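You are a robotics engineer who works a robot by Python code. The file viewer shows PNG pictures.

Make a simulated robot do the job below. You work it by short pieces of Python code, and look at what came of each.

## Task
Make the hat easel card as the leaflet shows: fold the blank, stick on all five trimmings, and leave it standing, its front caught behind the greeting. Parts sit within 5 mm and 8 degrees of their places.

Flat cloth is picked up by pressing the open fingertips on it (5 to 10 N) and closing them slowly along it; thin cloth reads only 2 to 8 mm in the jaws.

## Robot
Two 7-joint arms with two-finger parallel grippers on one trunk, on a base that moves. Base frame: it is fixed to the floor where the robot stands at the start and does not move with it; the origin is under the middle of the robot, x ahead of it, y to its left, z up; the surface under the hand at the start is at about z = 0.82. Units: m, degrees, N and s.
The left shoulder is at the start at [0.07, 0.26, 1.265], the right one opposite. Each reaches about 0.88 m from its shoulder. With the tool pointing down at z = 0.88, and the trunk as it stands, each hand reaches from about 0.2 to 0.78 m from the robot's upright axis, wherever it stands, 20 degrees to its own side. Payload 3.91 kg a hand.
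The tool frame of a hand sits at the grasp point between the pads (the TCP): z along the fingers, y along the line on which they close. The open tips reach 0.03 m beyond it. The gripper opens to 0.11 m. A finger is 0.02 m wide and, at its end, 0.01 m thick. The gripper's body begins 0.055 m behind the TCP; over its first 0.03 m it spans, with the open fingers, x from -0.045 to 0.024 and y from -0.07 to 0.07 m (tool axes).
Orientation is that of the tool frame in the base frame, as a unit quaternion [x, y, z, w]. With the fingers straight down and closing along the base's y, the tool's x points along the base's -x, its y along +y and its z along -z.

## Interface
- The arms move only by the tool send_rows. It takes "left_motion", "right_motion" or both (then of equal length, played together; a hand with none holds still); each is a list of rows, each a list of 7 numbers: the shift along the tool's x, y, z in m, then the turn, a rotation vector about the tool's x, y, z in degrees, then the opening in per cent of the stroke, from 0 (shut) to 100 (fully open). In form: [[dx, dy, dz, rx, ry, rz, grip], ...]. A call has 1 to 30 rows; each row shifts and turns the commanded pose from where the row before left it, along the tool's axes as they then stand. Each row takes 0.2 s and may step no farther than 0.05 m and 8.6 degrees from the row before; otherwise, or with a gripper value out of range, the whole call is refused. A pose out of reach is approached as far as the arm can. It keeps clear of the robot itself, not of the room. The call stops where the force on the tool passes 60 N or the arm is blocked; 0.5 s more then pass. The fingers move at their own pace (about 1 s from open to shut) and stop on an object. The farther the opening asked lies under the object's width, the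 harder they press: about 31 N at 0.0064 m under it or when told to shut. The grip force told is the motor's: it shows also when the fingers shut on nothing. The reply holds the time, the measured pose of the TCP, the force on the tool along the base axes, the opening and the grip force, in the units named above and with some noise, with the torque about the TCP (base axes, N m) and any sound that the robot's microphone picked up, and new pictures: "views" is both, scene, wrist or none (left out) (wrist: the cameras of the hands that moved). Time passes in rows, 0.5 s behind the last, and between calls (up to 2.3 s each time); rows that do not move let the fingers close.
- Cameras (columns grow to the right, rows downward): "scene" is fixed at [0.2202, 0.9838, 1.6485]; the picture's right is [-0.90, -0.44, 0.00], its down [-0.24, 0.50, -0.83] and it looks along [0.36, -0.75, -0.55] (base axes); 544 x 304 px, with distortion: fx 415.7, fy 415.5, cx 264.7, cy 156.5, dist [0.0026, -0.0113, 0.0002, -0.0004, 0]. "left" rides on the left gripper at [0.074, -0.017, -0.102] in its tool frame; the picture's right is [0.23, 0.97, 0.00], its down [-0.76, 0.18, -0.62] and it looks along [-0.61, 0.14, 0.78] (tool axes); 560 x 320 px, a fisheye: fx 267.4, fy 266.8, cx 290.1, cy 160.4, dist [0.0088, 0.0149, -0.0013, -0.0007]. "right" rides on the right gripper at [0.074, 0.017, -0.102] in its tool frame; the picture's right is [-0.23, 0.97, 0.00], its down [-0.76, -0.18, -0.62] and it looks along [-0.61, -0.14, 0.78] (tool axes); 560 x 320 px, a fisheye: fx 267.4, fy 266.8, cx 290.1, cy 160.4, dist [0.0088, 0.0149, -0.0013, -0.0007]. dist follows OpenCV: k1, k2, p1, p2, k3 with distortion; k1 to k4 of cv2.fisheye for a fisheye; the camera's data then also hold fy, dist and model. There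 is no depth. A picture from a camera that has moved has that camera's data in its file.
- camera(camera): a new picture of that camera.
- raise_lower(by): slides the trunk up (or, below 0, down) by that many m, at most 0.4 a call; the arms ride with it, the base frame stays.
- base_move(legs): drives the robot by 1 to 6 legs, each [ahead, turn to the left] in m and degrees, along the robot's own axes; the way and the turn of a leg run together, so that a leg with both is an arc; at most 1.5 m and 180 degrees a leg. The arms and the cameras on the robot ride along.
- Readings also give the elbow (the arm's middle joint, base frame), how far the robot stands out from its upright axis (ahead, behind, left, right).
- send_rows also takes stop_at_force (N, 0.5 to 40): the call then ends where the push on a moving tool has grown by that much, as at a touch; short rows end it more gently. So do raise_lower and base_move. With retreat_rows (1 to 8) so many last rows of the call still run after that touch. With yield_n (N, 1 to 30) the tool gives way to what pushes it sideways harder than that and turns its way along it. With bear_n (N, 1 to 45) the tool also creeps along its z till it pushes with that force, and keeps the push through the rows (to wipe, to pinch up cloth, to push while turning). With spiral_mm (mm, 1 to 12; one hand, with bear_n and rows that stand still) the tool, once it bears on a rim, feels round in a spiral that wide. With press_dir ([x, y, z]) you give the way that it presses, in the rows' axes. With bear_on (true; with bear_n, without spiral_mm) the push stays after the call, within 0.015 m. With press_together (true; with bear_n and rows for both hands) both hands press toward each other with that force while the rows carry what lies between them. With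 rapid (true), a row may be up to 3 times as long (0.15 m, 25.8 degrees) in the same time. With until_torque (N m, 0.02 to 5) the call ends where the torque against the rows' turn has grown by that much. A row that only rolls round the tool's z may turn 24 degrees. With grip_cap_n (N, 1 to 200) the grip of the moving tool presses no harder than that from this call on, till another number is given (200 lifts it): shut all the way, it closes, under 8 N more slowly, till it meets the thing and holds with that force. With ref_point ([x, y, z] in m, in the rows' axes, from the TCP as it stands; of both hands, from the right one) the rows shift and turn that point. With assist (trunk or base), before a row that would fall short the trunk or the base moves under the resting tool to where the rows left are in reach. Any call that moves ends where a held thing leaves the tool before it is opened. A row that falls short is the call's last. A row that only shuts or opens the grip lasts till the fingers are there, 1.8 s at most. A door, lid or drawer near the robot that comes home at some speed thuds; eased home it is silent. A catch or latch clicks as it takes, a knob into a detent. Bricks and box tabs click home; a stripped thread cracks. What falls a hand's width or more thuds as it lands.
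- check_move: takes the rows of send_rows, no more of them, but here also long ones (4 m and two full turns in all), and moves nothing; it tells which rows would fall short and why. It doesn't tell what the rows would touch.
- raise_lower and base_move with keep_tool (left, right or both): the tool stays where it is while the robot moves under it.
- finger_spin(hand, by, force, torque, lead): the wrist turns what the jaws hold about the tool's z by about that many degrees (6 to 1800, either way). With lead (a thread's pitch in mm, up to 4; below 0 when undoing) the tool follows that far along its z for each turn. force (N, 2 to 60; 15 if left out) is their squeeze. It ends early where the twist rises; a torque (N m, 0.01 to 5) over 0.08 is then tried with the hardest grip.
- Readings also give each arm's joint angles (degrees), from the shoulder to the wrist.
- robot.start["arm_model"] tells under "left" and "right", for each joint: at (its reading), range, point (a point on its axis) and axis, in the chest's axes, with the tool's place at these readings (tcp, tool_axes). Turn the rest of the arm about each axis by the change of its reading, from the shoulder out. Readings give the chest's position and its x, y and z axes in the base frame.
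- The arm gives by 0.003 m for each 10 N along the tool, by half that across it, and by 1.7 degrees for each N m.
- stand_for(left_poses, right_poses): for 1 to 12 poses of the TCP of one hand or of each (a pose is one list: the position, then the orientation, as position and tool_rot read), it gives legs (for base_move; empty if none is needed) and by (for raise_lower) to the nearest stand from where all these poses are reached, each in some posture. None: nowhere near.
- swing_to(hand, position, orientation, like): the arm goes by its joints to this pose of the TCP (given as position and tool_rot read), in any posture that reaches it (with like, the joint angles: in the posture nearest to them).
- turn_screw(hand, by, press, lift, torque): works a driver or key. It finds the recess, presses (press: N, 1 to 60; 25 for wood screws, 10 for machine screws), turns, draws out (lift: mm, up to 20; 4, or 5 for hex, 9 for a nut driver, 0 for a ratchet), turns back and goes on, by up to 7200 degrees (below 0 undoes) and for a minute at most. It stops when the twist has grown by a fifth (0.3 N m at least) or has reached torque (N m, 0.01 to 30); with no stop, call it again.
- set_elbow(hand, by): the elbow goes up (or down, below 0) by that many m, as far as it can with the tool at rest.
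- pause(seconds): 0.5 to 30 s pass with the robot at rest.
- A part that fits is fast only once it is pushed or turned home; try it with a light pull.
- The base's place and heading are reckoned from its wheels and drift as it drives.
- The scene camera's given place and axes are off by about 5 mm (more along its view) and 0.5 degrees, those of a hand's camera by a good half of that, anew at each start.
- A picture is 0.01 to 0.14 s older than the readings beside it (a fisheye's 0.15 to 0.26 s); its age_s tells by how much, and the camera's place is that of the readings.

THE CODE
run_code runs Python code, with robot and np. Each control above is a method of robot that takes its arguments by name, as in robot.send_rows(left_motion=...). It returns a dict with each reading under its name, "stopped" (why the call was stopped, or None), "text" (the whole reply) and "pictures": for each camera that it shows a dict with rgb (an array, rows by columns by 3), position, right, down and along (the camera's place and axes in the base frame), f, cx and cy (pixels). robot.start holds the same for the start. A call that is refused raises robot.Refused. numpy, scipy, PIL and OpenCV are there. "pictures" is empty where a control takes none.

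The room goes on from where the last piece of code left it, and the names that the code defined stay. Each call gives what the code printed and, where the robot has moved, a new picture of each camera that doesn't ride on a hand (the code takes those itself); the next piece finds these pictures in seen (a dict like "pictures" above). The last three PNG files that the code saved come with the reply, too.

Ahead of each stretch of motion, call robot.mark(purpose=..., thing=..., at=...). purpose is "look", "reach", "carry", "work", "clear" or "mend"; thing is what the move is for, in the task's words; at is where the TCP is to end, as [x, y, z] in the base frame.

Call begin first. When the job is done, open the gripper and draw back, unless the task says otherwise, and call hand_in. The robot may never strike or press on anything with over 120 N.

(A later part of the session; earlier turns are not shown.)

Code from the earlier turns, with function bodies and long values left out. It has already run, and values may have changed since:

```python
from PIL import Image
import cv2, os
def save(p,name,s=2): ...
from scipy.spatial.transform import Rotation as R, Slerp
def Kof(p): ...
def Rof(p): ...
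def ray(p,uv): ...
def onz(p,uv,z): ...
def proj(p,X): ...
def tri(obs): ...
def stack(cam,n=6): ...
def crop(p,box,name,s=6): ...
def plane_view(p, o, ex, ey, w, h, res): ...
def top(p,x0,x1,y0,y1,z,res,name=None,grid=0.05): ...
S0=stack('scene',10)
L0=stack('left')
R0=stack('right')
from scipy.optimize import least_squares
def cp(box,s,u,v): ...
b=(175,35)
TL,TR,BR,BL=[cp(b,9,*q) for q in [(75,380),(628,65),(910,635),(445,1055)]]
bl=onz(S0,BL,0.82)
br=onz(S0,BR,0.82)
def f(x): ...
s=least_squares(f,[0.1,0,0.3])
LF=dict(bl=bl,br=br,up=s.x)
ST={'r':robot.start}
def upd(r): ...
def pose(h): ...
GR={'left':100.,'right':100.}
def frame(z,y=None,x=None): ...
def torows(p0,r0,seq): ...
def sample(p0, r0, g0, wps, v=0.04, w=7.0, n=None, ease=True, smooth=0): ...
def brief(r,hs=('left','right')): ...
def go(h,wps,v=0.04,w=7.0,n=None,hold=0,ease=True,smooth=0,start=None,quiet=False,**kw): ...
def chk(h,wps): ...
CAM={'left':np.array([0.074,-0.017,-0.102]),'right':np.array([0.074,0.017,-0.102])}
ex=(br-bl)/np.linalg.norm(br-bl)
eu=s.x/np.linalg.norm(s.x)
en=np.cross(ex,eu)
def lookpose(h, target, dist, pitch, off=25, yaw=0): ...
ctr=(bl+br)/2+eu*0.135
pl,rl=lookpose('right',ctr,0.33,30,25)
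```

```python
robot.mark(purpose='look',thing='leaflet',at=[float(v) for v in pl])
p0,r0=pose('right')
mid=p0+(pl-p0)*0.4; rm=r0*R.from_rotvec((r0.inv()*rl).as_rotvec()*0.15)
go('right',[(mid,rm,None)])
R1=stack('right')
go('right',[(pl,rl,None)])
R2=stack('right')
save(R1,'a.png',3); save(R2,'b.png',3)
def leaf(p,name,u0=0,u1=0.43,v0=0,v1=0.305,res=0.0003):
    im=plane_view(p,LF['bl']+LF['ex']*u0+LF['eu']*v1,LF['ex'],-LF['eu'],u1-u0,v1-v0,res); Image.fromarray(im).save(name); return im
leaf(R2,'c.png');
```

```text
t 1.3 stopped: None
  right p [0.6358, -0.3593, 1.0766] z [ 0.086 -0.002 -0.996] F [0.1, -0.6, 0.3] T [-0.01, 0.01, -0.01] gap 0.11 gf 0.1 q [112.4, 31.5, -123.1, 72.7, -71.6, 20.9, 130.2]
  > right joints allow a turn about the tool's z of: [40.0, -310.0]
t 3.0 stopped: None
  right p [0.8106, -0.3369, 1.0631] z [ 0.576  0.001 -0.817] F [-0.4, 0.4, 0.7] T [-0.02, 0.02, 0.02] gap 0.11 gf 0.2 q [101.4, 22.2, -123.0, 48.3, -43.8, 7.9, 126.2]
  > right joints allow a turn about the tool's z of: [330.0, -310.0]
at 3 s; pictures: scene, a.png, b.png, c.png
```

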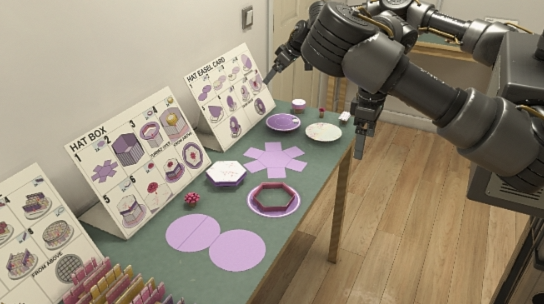

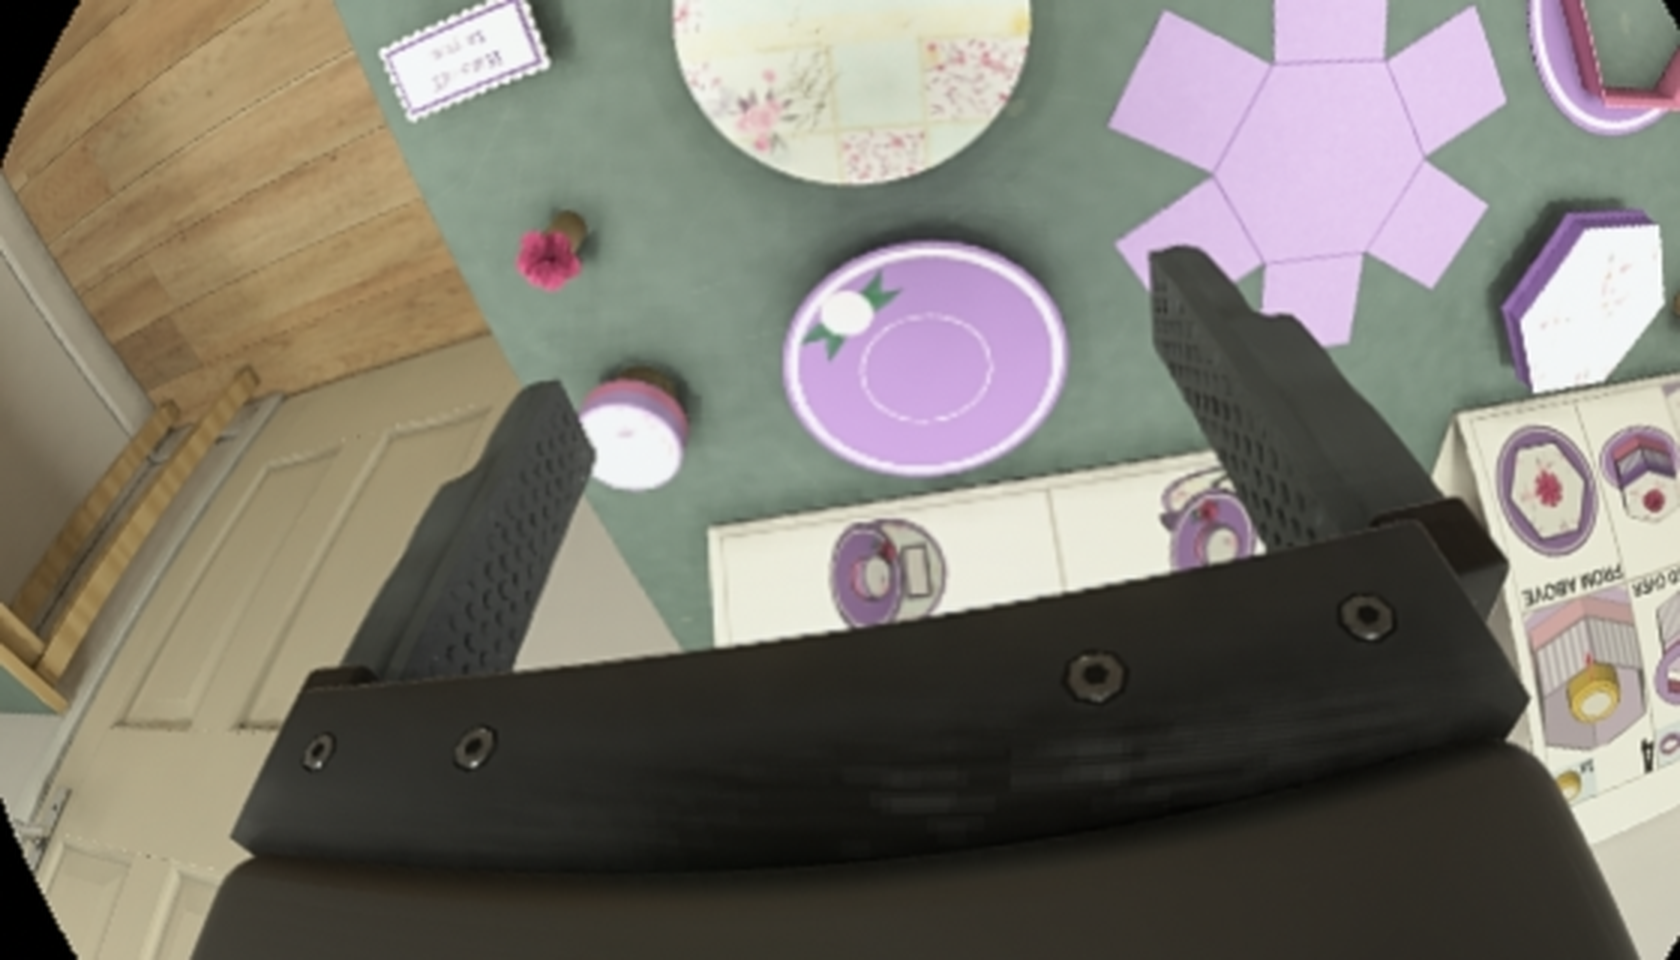

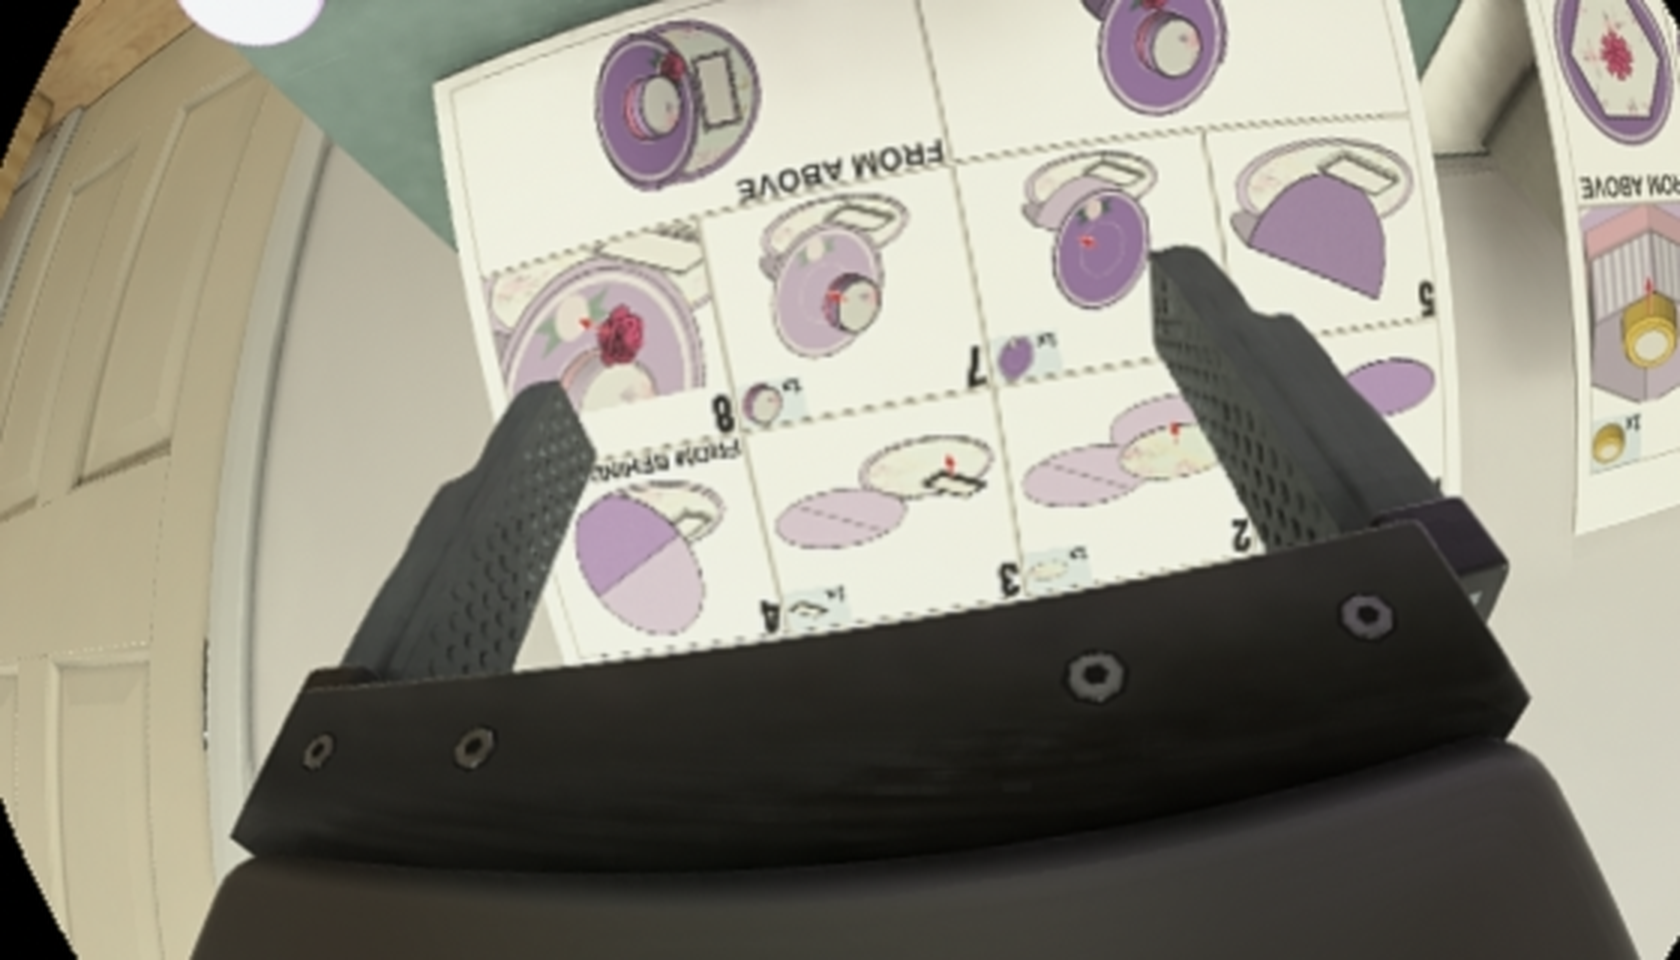

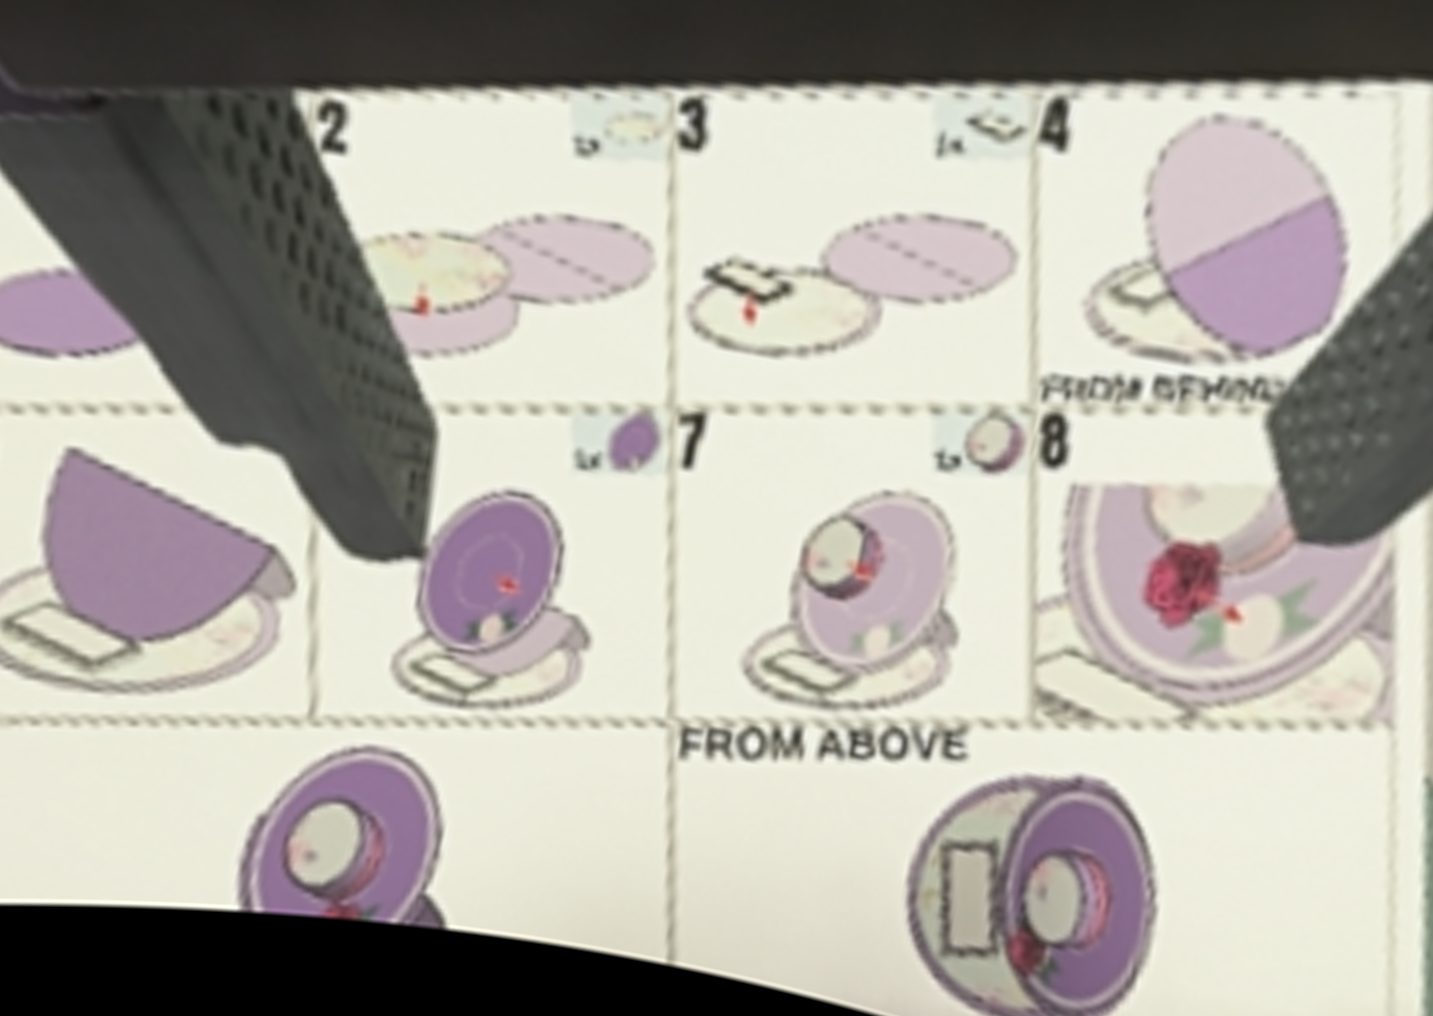

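```python
AM=robot.start['arm_model']
def fk(h,q,chest=np.array([0,0,1.2654]),head=0,full=False):
    m=AM[h]; Rm=np.eye(3); t=np.zeros(3); pts=[]
    for i in range(7):
        a=np.array(m['axis'][i]); pt=np.array(m['point'][i])
        Ri=R.from_rotvec(a/np.linalg.norm(a)*np.radians(q[i]-m['at'][i])).as_matrix()
        pts.append(Rm@pt+t)
        t=t+Rm@(pt-Ri@pt); Rm=Rm@Ri
    H=R.from_euler('z',head,degrees=True).as_matrix()
    p=H@(Rm@np.array(m['tcp'])+t)+chest; M=H@Rm@np.array(m['tool_axes']).T
    if full: return p,M,np.array(pts)@H.T+chest
    return p,M
print(fk('right',ST['r']['right_joint angles']),pose('right')[0])
def ik(h,p,rot,chest,head=0,q0=None,tries=1,seed=0):
    rg=np.array(AM[h]['range']); rs=np.random.RandomState(seed); best=None; Mt=rot.as_matrix()
    mid=rg.mean(1); hw=(rg[:,1]-rg[:,0])/2
    for k in range(tries):
        qi=np.array(q0 if q0 is not None else ST['r'][h+'_joint angles'],float) if k==0 else mid+hw*rs.uniform(-.8,.8,7)
        def f(q):
            a,M=fk(h,q,chest,head)
            return np.r_[(a-p)*100,R.from_matrix(M.T@Mt).as_rotvec()*20,0.1*((q-mid)/hw)**3]
        s=least_squares(f,np.clip(qi,rg[:,0]+2,rg[:,1]-2),bounds=(rg[:,0]+1,rg[:,1]-1),max_nfev=60)
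        if best is None or s.cost<best.cost: best=s
    return best.x.round(0),round(float(np.linalg.norm(best.fun[:3])*10),1),round(float(np.degrees(np.linalg.norm(best.fun[3:6])/20)),1)
def hd(yaw,pitch):
    a,b=np.radians([yaw,pitch]); return np.array([np.cos(a)*np.cos(b),np.sin(a)*np.cos(b),-np.sin(b)])
DOWN=frame([0,0,-1],y=[0,1,0])
tests=[('right','look',[0.90,-0.43,0.925],frame(hd(0,65),y=[0,1,0])),
('right','linergrasp',[0.532,-0.355,0.846],frame(hd(15,0),y=[0,0,1])),
('right','linerplace',[0.55,0.28,0.835],frame(hd(15,5),y=[0,0,1])),
('right','greet',[0.58,-0.513,0.87],DOWN),('right','greetpl',[0.60,0.297,0.85],DOWN),
('right','crown',[0.79,-0.52,0.87],DOWN),('right','crownpl',[0.645,0.3,0.895],frame(hd(0,43),y=[0,1,0])),
('left','brim',[0.81,-0.28,0.85],frame(hd(-100,30),y=[0,0,1])),
('left','far',[0.87,0.3,0.85],DOWN)]
for ch,head in [([0.2,0,1.15],0),([0.25,0,1.15],0)]:
    print(ch,head)
    for h,nm,p,r_ in tests:
        print('  ',nm,ik(h,np.array(p),r_,np.array(ch),head,tries=3))
```

```text
(array([ 0.80983891, -0.33634401,  1.0662813 ]), array([[-8.17773895e-01,  7.35765922e-05,  5.75539653e-01],
       [-7.95822801e-04,  9.99998901e-01, -1.25865782e-03],
       [-5.75539115e-01, -1.48732018e-03, -8.17772936e-01]])) [ 0.8106 -0.3369  1.0631]
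[0.2, 0, 1.15] 0
   look (array([  97.,   43., -102.,   68.,  -63.,   -3.,  115.]), 0.0, 0.0)
   linergrasp (array([-29.,  67., -50., 131.,  60.,   7., 119.]), 0.0, 0.0)
   linerplace (array([  7., -22., -91.,  79.,  68., -15.,  84.]), 27.4, 9.8)
   greet (array([ 112.,   77., -121.,  115.,  -80.,    1.,  127.]), 0.0, 0.0)
   greetpl (array([  86.,  -22.,  -95.,   76.,  -65.,   -5., -171.]), 60.1, 20.8)
   crown (array([ 102.,   44., -125.,   60.,  -71.,   20.,  107.]), 0.0, 0.0)
   crownpl (array([ 51., -22., -84.,  86.,   2., -95.,  83.]), 46.8, 12.8)
   brim (array([  77.,  -22., -120.,   27.,   -3.,   43.,   -8.]), 18.6, 3.9)
   far (array([  79.,   14., -146.,    3.,   83.,  114., -109.]), 44.3, 17.9)
[0.25, 0, 1.15] 0
   look (array([ 100.,   51., -103.,   84.,  -64.,   -7.,  123.]), 0.0, 0.0)
   linergrasp (array([-39.,  66., -49., 133.,  63.,  15., 115.]), 0.0, 0.0)
   linerplace (array([ -3., -22., -89.,  82.,  65.,  -6.,  77.]), 28.0, 9.7)
   greet (array([ 122.,   84., -128.,  124.,  -83.,   -1.,  129.]), 0.0, 0.0)
   greetpl (array([  81.,  -22.,  -90.,   80.,  -70.,  -10., -171.]), 59.5, 21.4)
   crown (array([ 106.,   53., -124.,   77.,  -71.,   14.,  114.]), 0.0, 0.0)
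   crownpl (array([  49.,  -22.,  -88.,   92.,    2., -100.,   86.]), 51.1, 13.9)
   brim (array([  76.,  -21., -108.,   33.,  -19.,   39.,  -22.]), 0.0, 0.0)
   far (array([  77.,   14., -146.,    3.,   83.,  114., -110.]), 18.0, 19.3)
at 3 s; pictures: none, as the robot has not moved
```

```python
def ony(p,uv,y):
    d=ray(p,uv)[0]; return p['position']+d*(y-p['position'][1])/d[1]
for uv in [(1405,590),(1523,95),(1490,268),(1545,640),(1470,905)]:
    print(uv,[ony(S0,cp((0,0),3,*uv),y).round(3) for y in (0.1,0.15,0.2)])
tgt=LF['bl']+LF['ex']*0.29+LF['eu']*0.045
pl2,rl2=lookpose('right',tgt,0.195,42,20,yaw=0); print(pl2)
for off in [(0,0.055,0.03),(0,-0.055,0.03),(-0.01,0,0.03),(-0.045,0,-0.055),(0.1,0.017,-0.1)]:
    X=pl2+rl2.apply(off); print(X.round(3),'clear',round((X-LF['bl'])@LF['en'],3))
```

```text
(1405, 590) [array([0.125, 0.1  , 1.039]), array([0.13 , 0.15 , 1.074]), array([0.135, 0.2  , 1.108])]
(1523, 95) [array([0.152, 0.1  , 1.419]), array([0.156, 0.15 , 1.432]), array([0.16 , 0.2  , 1.445])]
(1490, 268) [array([0.139, 0.1  , 1.306]), array([0.144, 0.15 , 1.326]), array([0.148, 0.2  , 1.345])]
(1545, 640) [array([0.024, 0.1  , 1.027]), array([0.035, 0.15 , 1.062]), array([0.046, 0.2  , 1.097])]
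(1470, 905) [array([-0.005,  0.1  ,  0.733]), array([0.008, 0.15 , 0.785]), array([0.02 , 0.2  , 0.837])]
[ 0.89810119 -0.41287466  0.93418831]
[ 0.912 -0.358  0.908] clear 0.04
[ 0.912 -0.468  0.908] clear 0.038
[ 0.921 -0.413  0.912] clear 0.034
[ 0.912 -0.413  1.004] clear 0.087
[ 0.763 -0.396  0.976] clear 0.203
at 3 s; pictures: none, as the robot has not moved
```

```python
robot.mark(purpose='look',thing='leaflet',at=[float(v) for v in pl2])
r=upd(robot.base_move(legs=[[0.22,0]],keep_tool='right')); brief(r); print(r['robot x, y, heading'],r['chest position'],r['stands out'])
chk('right',[(pl2,rl2,None)])
```

```text
t 7.8 stopped: None
  left p [0.5996, 0.0619, 1.1098] z [ 0.002  0.    -1.   ] F [-0.3, 0.1, 0.3] T [0.0, 0.01, -0.02] gap 0.11 gf 0.1 q [114.9, 10.1, -95.5, 125.0, -74.7, 19.4, -153.6]
  right p [0.8081, -0.3358, 1.0633] z [ 0.578  0.001 -0.816] F [-0.5, 0.0, -0.5] T [0.03, 0.03, 0.01] gap 0.11 gf 0.1 q [113.6, 49.0, -121.0, 114.3, -55.5, -22.5, 150.4]
[0.2194, 0.0038, -0.0] [0.2169, 0.0012, 1.2643] [0.616, 0.284, 0.366, 0.607]
every row is in reach
at 8 s; pictures: scene
```

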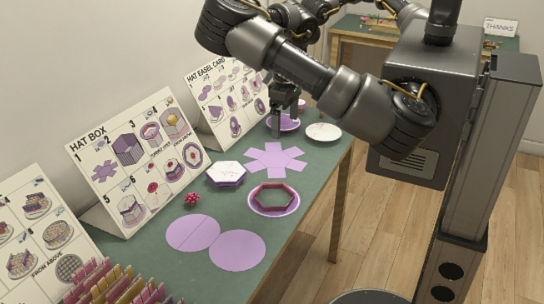

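```python
go('right',[(pl2,rl2,None)])
R3=stack('right',10); L1=stack('left',8)
save(R3,'a.png',3); save(L1,'b.png',3)
leaf(R3,'c.png',0.24,0.39,-0.01,0.11,0.0001);
```

```text
t 9.5 stopped: None
  right p [0.8971, -0.412, 0.9345] z [ 0.466  0.006 -0.885] F [0.2, -0.4, 0.5] T [0.03, -0.03, 0.01] gap 0.11 gf 0.1 q [95.2, 43.4, -121.4, 77.3, -40.7, -6.7, 125.7]
  > right joints allow a turn about the tool's z of: [60.0, -310.0]
at 9 s; pictures: scene, a.png, b.png, c.png
```

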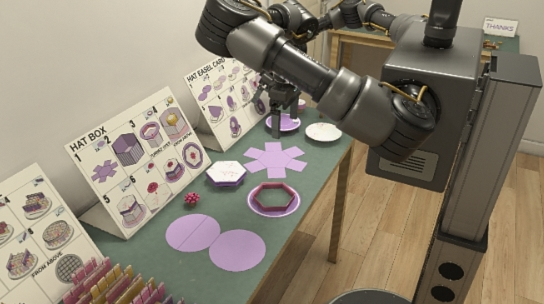

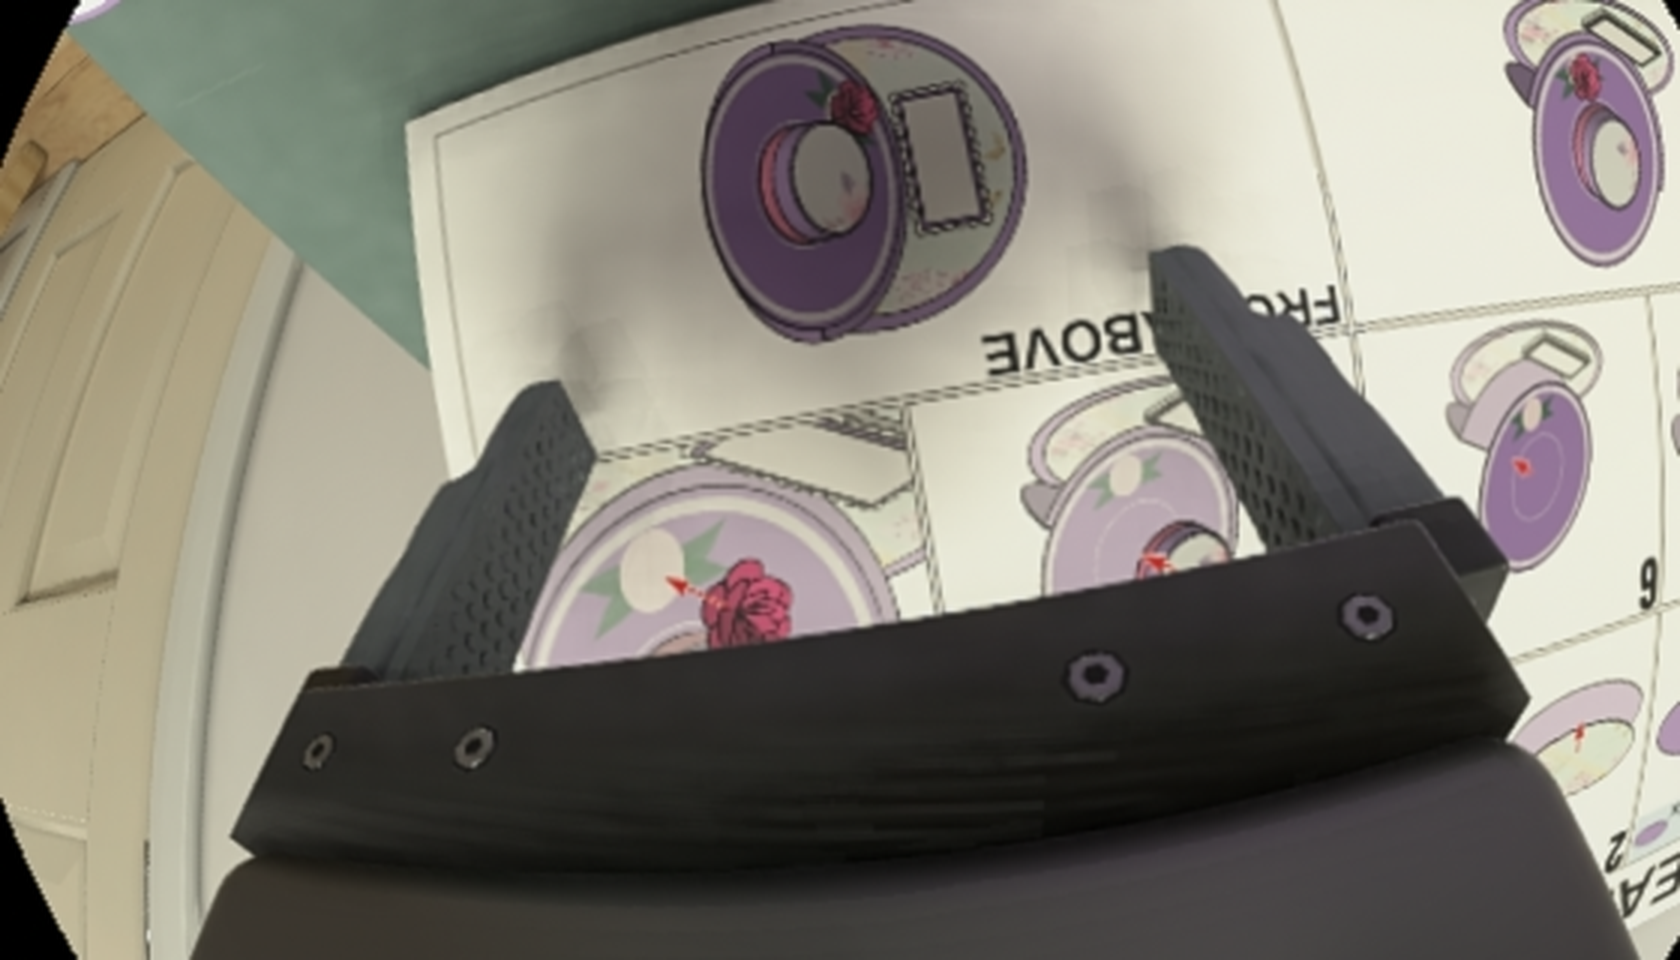

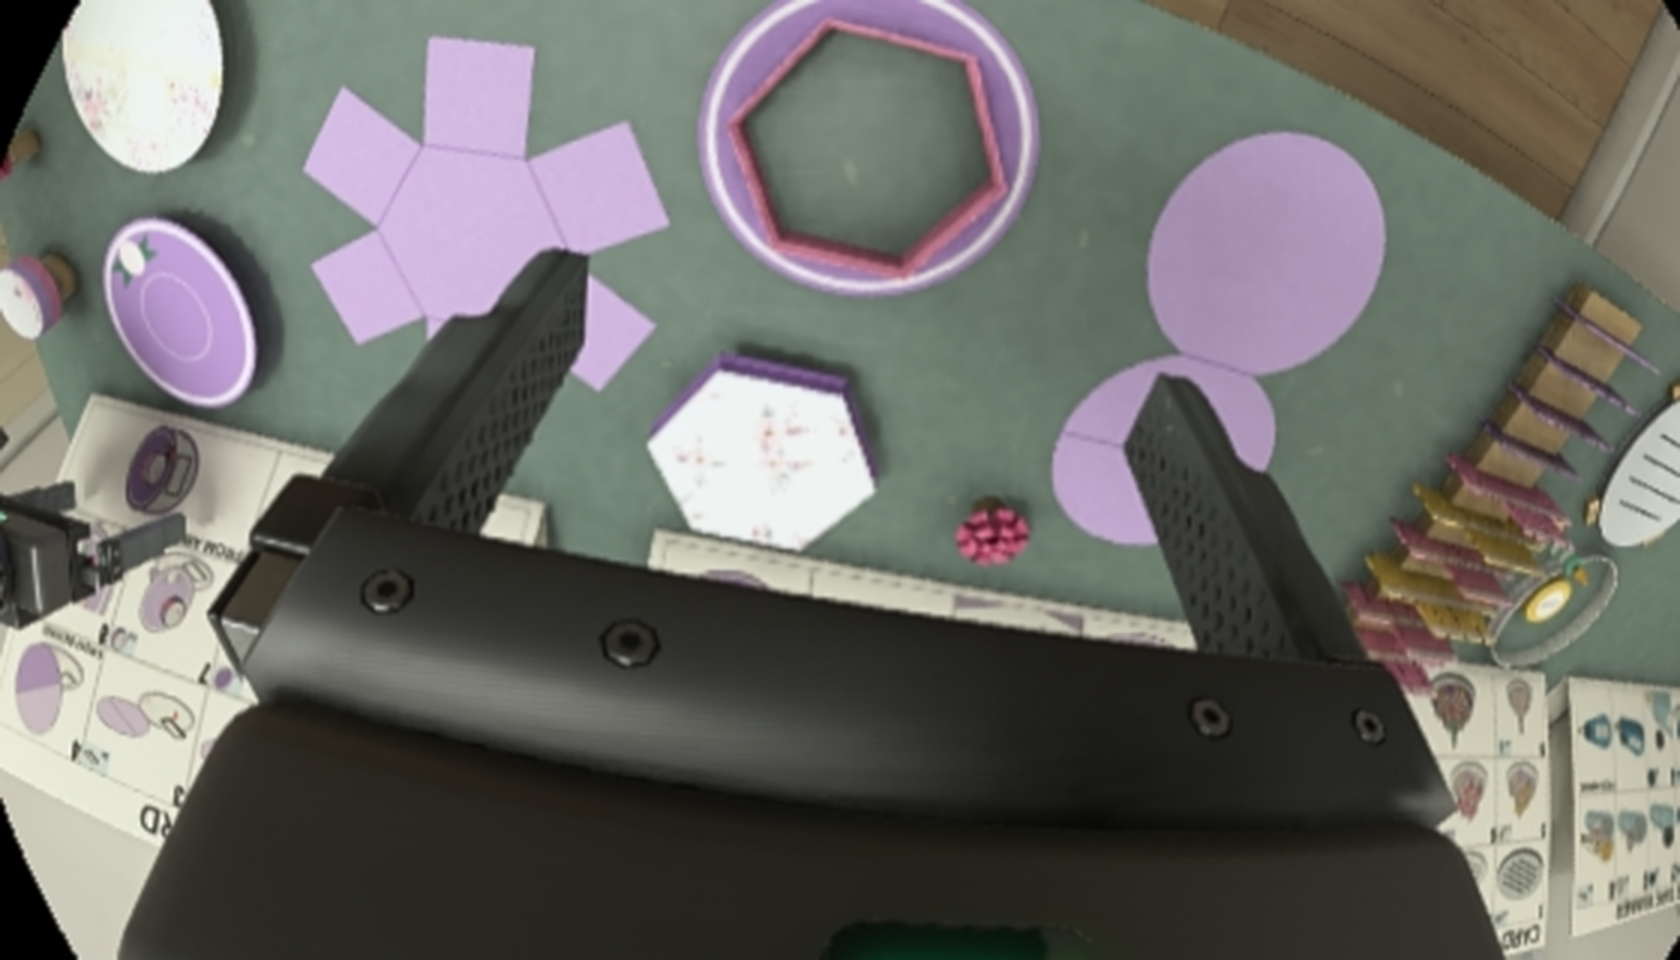

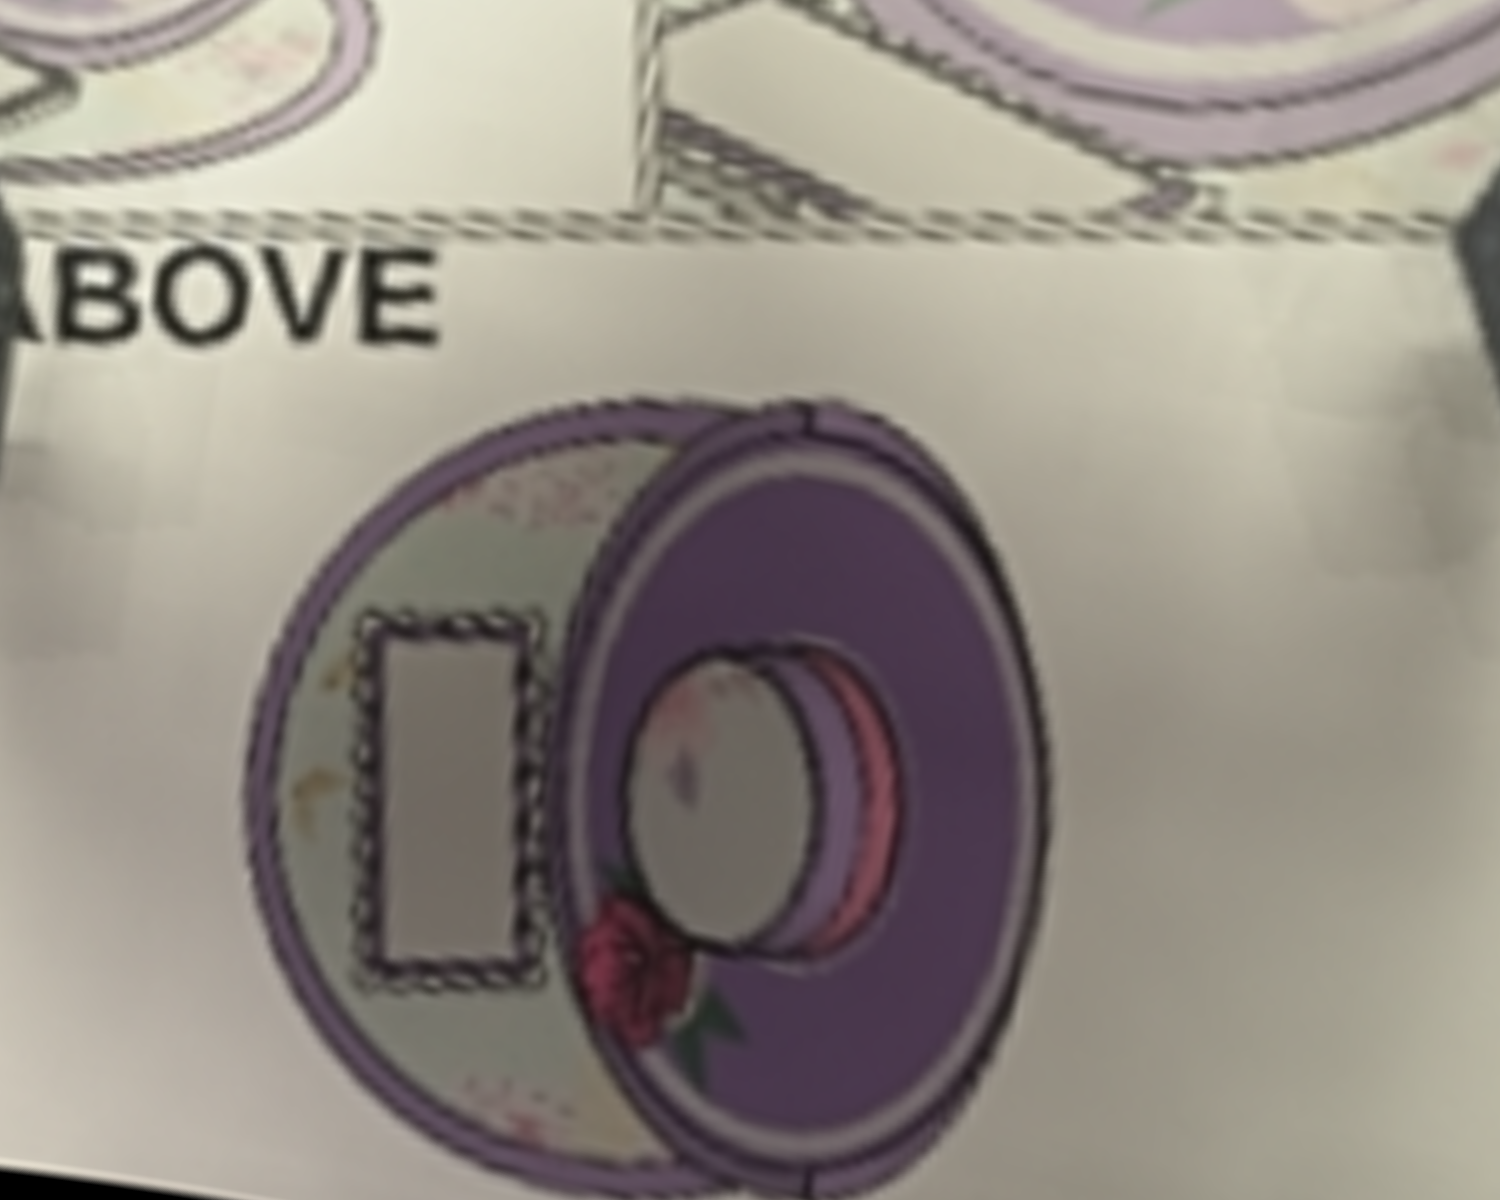

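```python
im=leaf(R3,'a.png',0.255,0.355,-0.015,0.085,0.0001)
im=np.array(Image.open('a.png')).astype(float); im=np.clip((im/im.max())**0.7*300,0,255).astype(np.uint8); Image.fromarray(im).save('a.png')
# finger profile in tool frame
def toolcam(h):
    c=dict(R3 if h=='right' else L1); p,r=pose(h)
    c['position']=r.inv().apply(c['position']-p)
    for k in ['right','down','along']: c[k]=r.inv().apply(c[k])
    return c
tc=toolcam('right'); print({k:np.round(tc[k],4) for k in ['position','right','down','along']})
im=plane_view(tc,[0.01,-0.09,0.05],[0,1,0],[0,0,-1],0.18,0.13,0.000125).copy()
for y in np.arange(-0.09,0.09,0.01):
    u=int(round((y+0.09)/0.000125)); cv2.line(im,(u,0),(u,im.shape[0]),(255,255,0),1); cv2.putText(im,'%d'%round(y*1000),(u+2,12),0,0.45,(0,0,255),1)
for z in np.arange(-0.08,0.05,0.01):
    v=int(round((0.05-z)/0.000125)); cv2.line(im,(0,v),(im.shape[1],v),(255,255,0),1); cv2.putText(im,'%d'%round(z*1000),(2,v-2),0,0.45,(0,0,255),1)
Image.fromarray(im).save('b.png')
S1=stack('scene',8); crop(S1,(235,40,335,150),'c.png',9)
```

```text
{'position': array([ 0.0742,  0.017 , -0.1022]), 'right': array([-0.2258,  0.9742,  0.0024]), 'down': array([-0.7599, -0.1745, -0.6263]), 'along': array([-0.6096, -0.1431,  0.7797])}
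at 9 s; pictures: a.png, b.png, c.png
```

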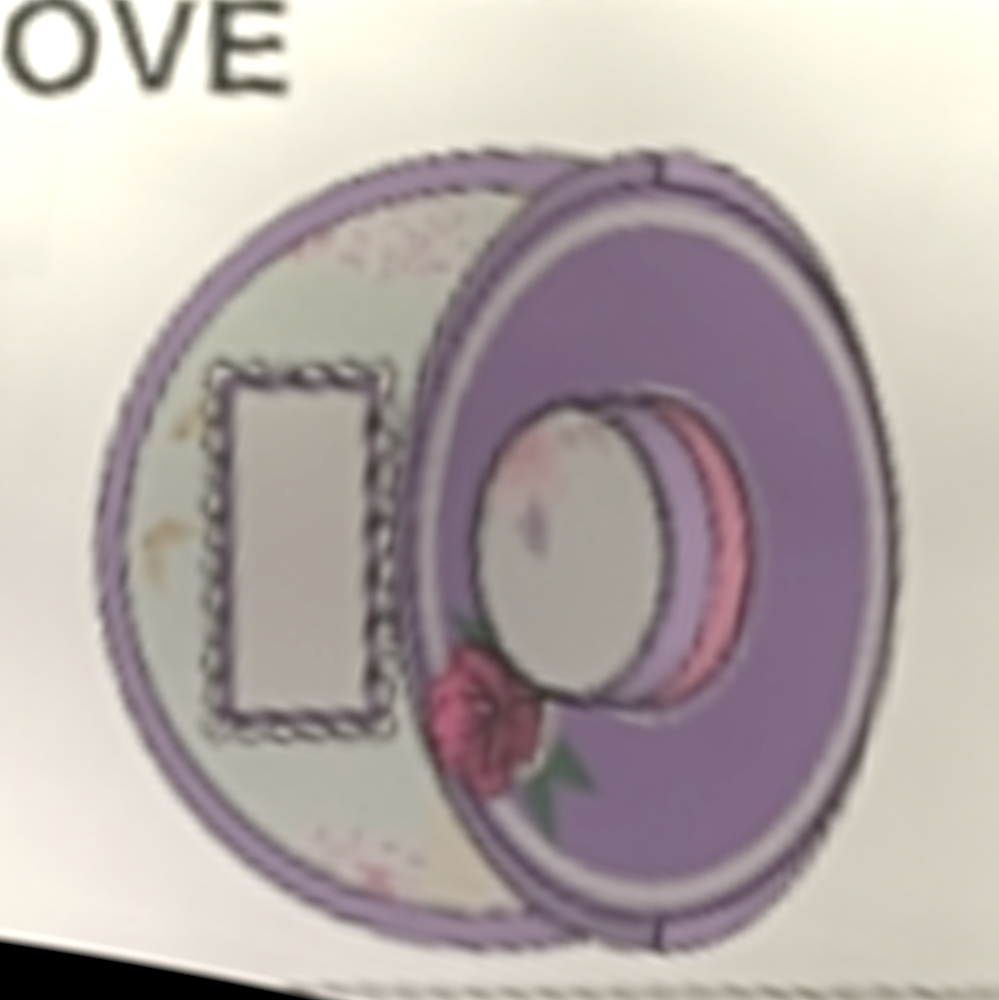

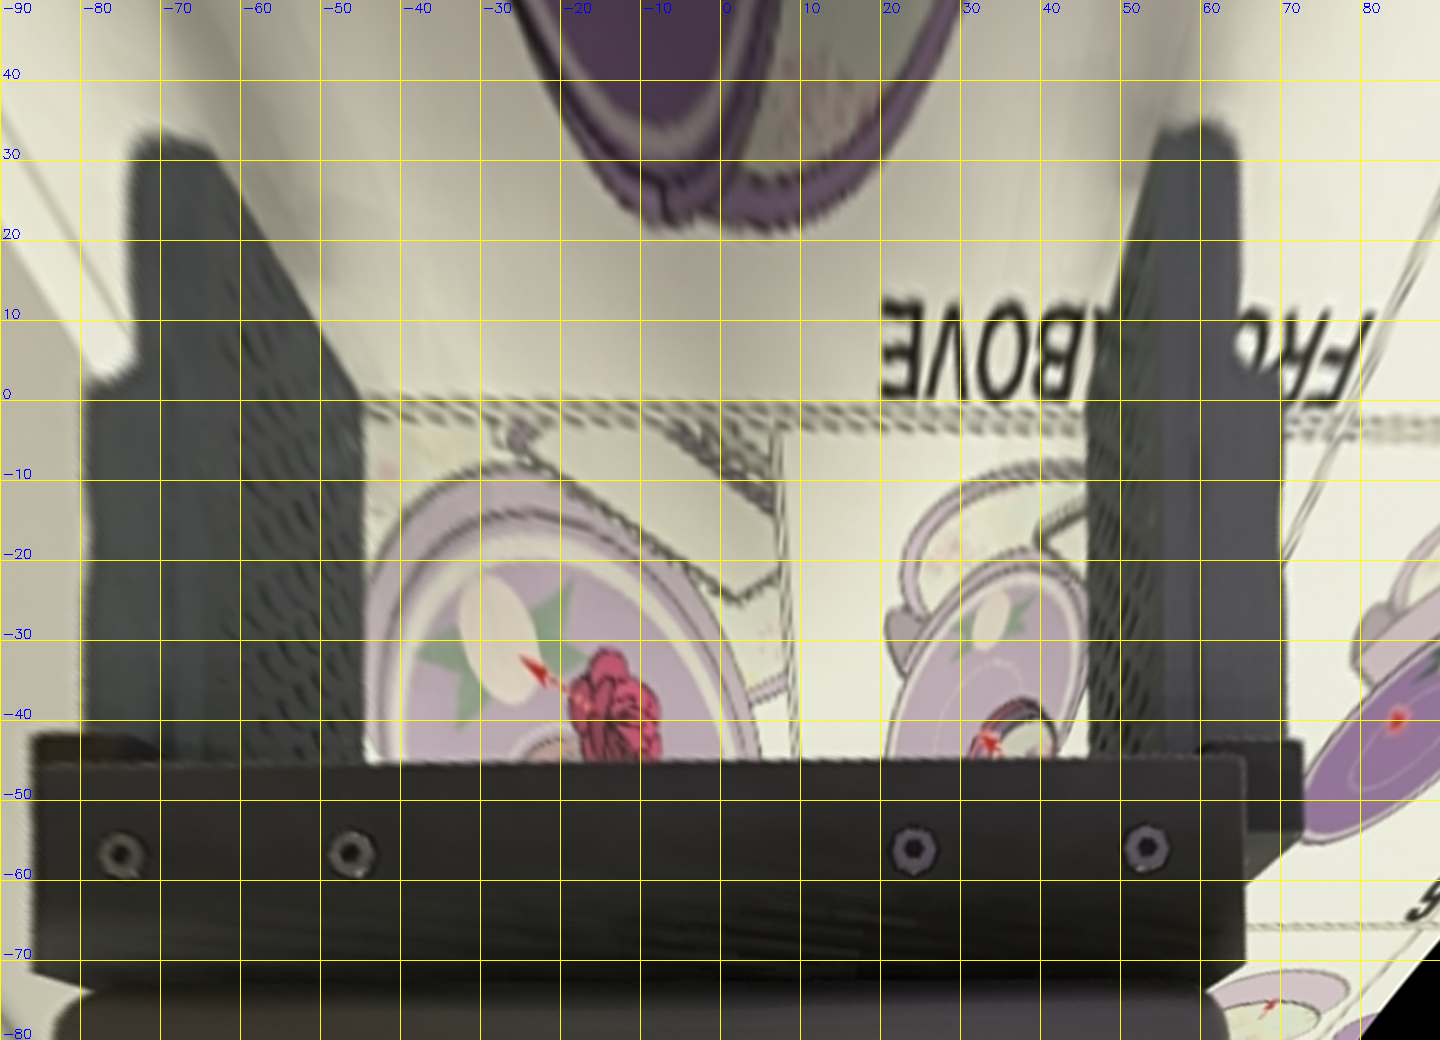

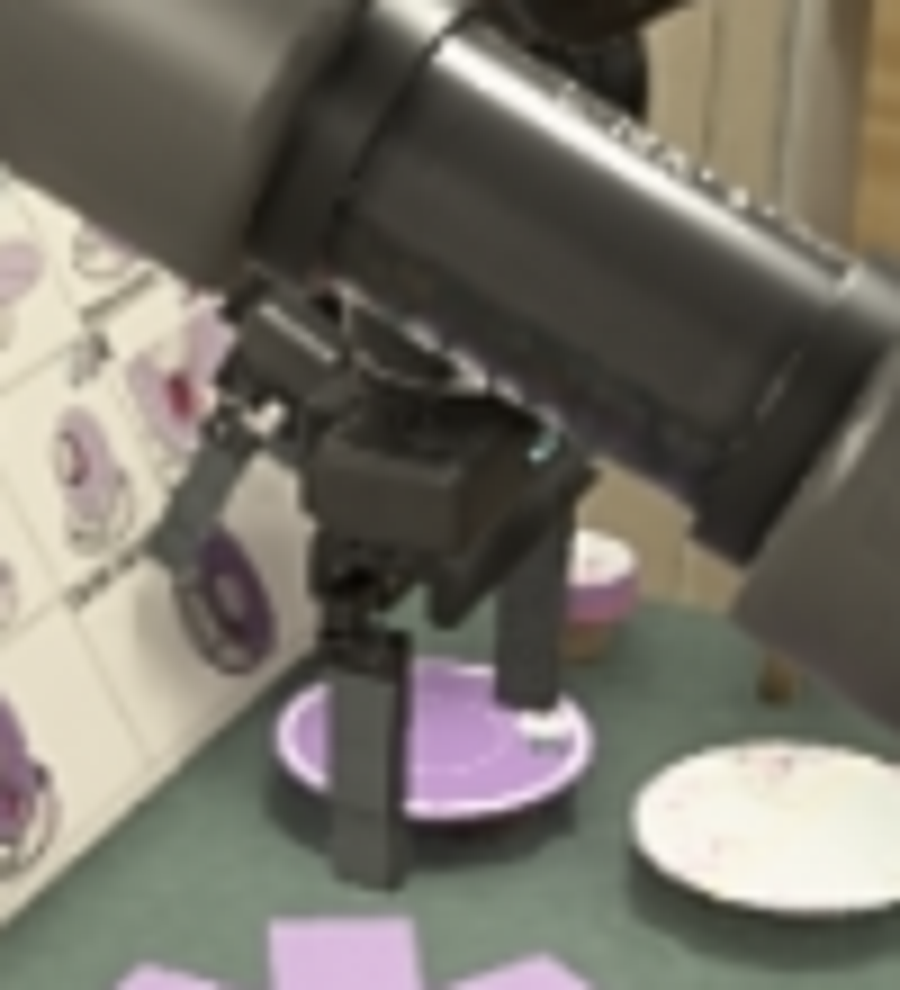

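```python
# views: name -> dict(pic, cam, stand)
TC={}
for h in ('left','right'):
    t=toolcam(h); t['position']=CAM[h].copy(); TC[h]=t
sg={'left':-1,'right':1}
def unit(v): v=np.array(v,float); return v/np.linalg.norm(v)
for h in TC:
    print(h,np.round(Rof(TC[h]).T,4))
print(np.round(Rof(R0).T@R.from_quat(robot.start['right_tool_rot']).as_matrix(),4))
print(np.round(Rof(L0).T@R.from_quat(robot.start['left_tool_rot']).as_matrix(),4))
V={'S0':(S0,'scene',0),'L0':(L0,'left',0),'R0':(R0,'right',0),'R1':(R1,'right',0),'R2':(R2,'right',0),'R3':(R3,'right',1),'L1':(L1,'left',1)}
top(L1,0.5,0.95,-0.6,0.5,0.82,0.0007,'a.png'); top(R1,0.5,0.95,-0.6,0.1,0.82,0.0005,'b.png'); top(L0,0.5,0.95,-0.6,0.5,0.82,0.0007,'c.png');
```

```text
left [[ 0.2245  0.9745 -0.0022]
 [-0.7621  0.1741 -0.6237]
 [-0.6074  0.1416  0.7817]]
right [[-0.2258  0.9742  0.0024]
 [-0.7599 -0.1746 -0.6262]
 [-0.6096 -0.1432  0.7797]]
[[-0.2293  0.9734 -0.001 ]
 [-0.7631 -0.1804 -0.6205]
 [-0.6042 -0.1415  0.7842]]
[[ 2.264e-01  9.740e-01 -1.000e-04]
 [-7.620e-01  1.771e-01 -6.229e-01]
 [-6.067e-01  1.411e-01  7.823e-01]]
at 9 s; pictures: a.png, b.png, c.png
```

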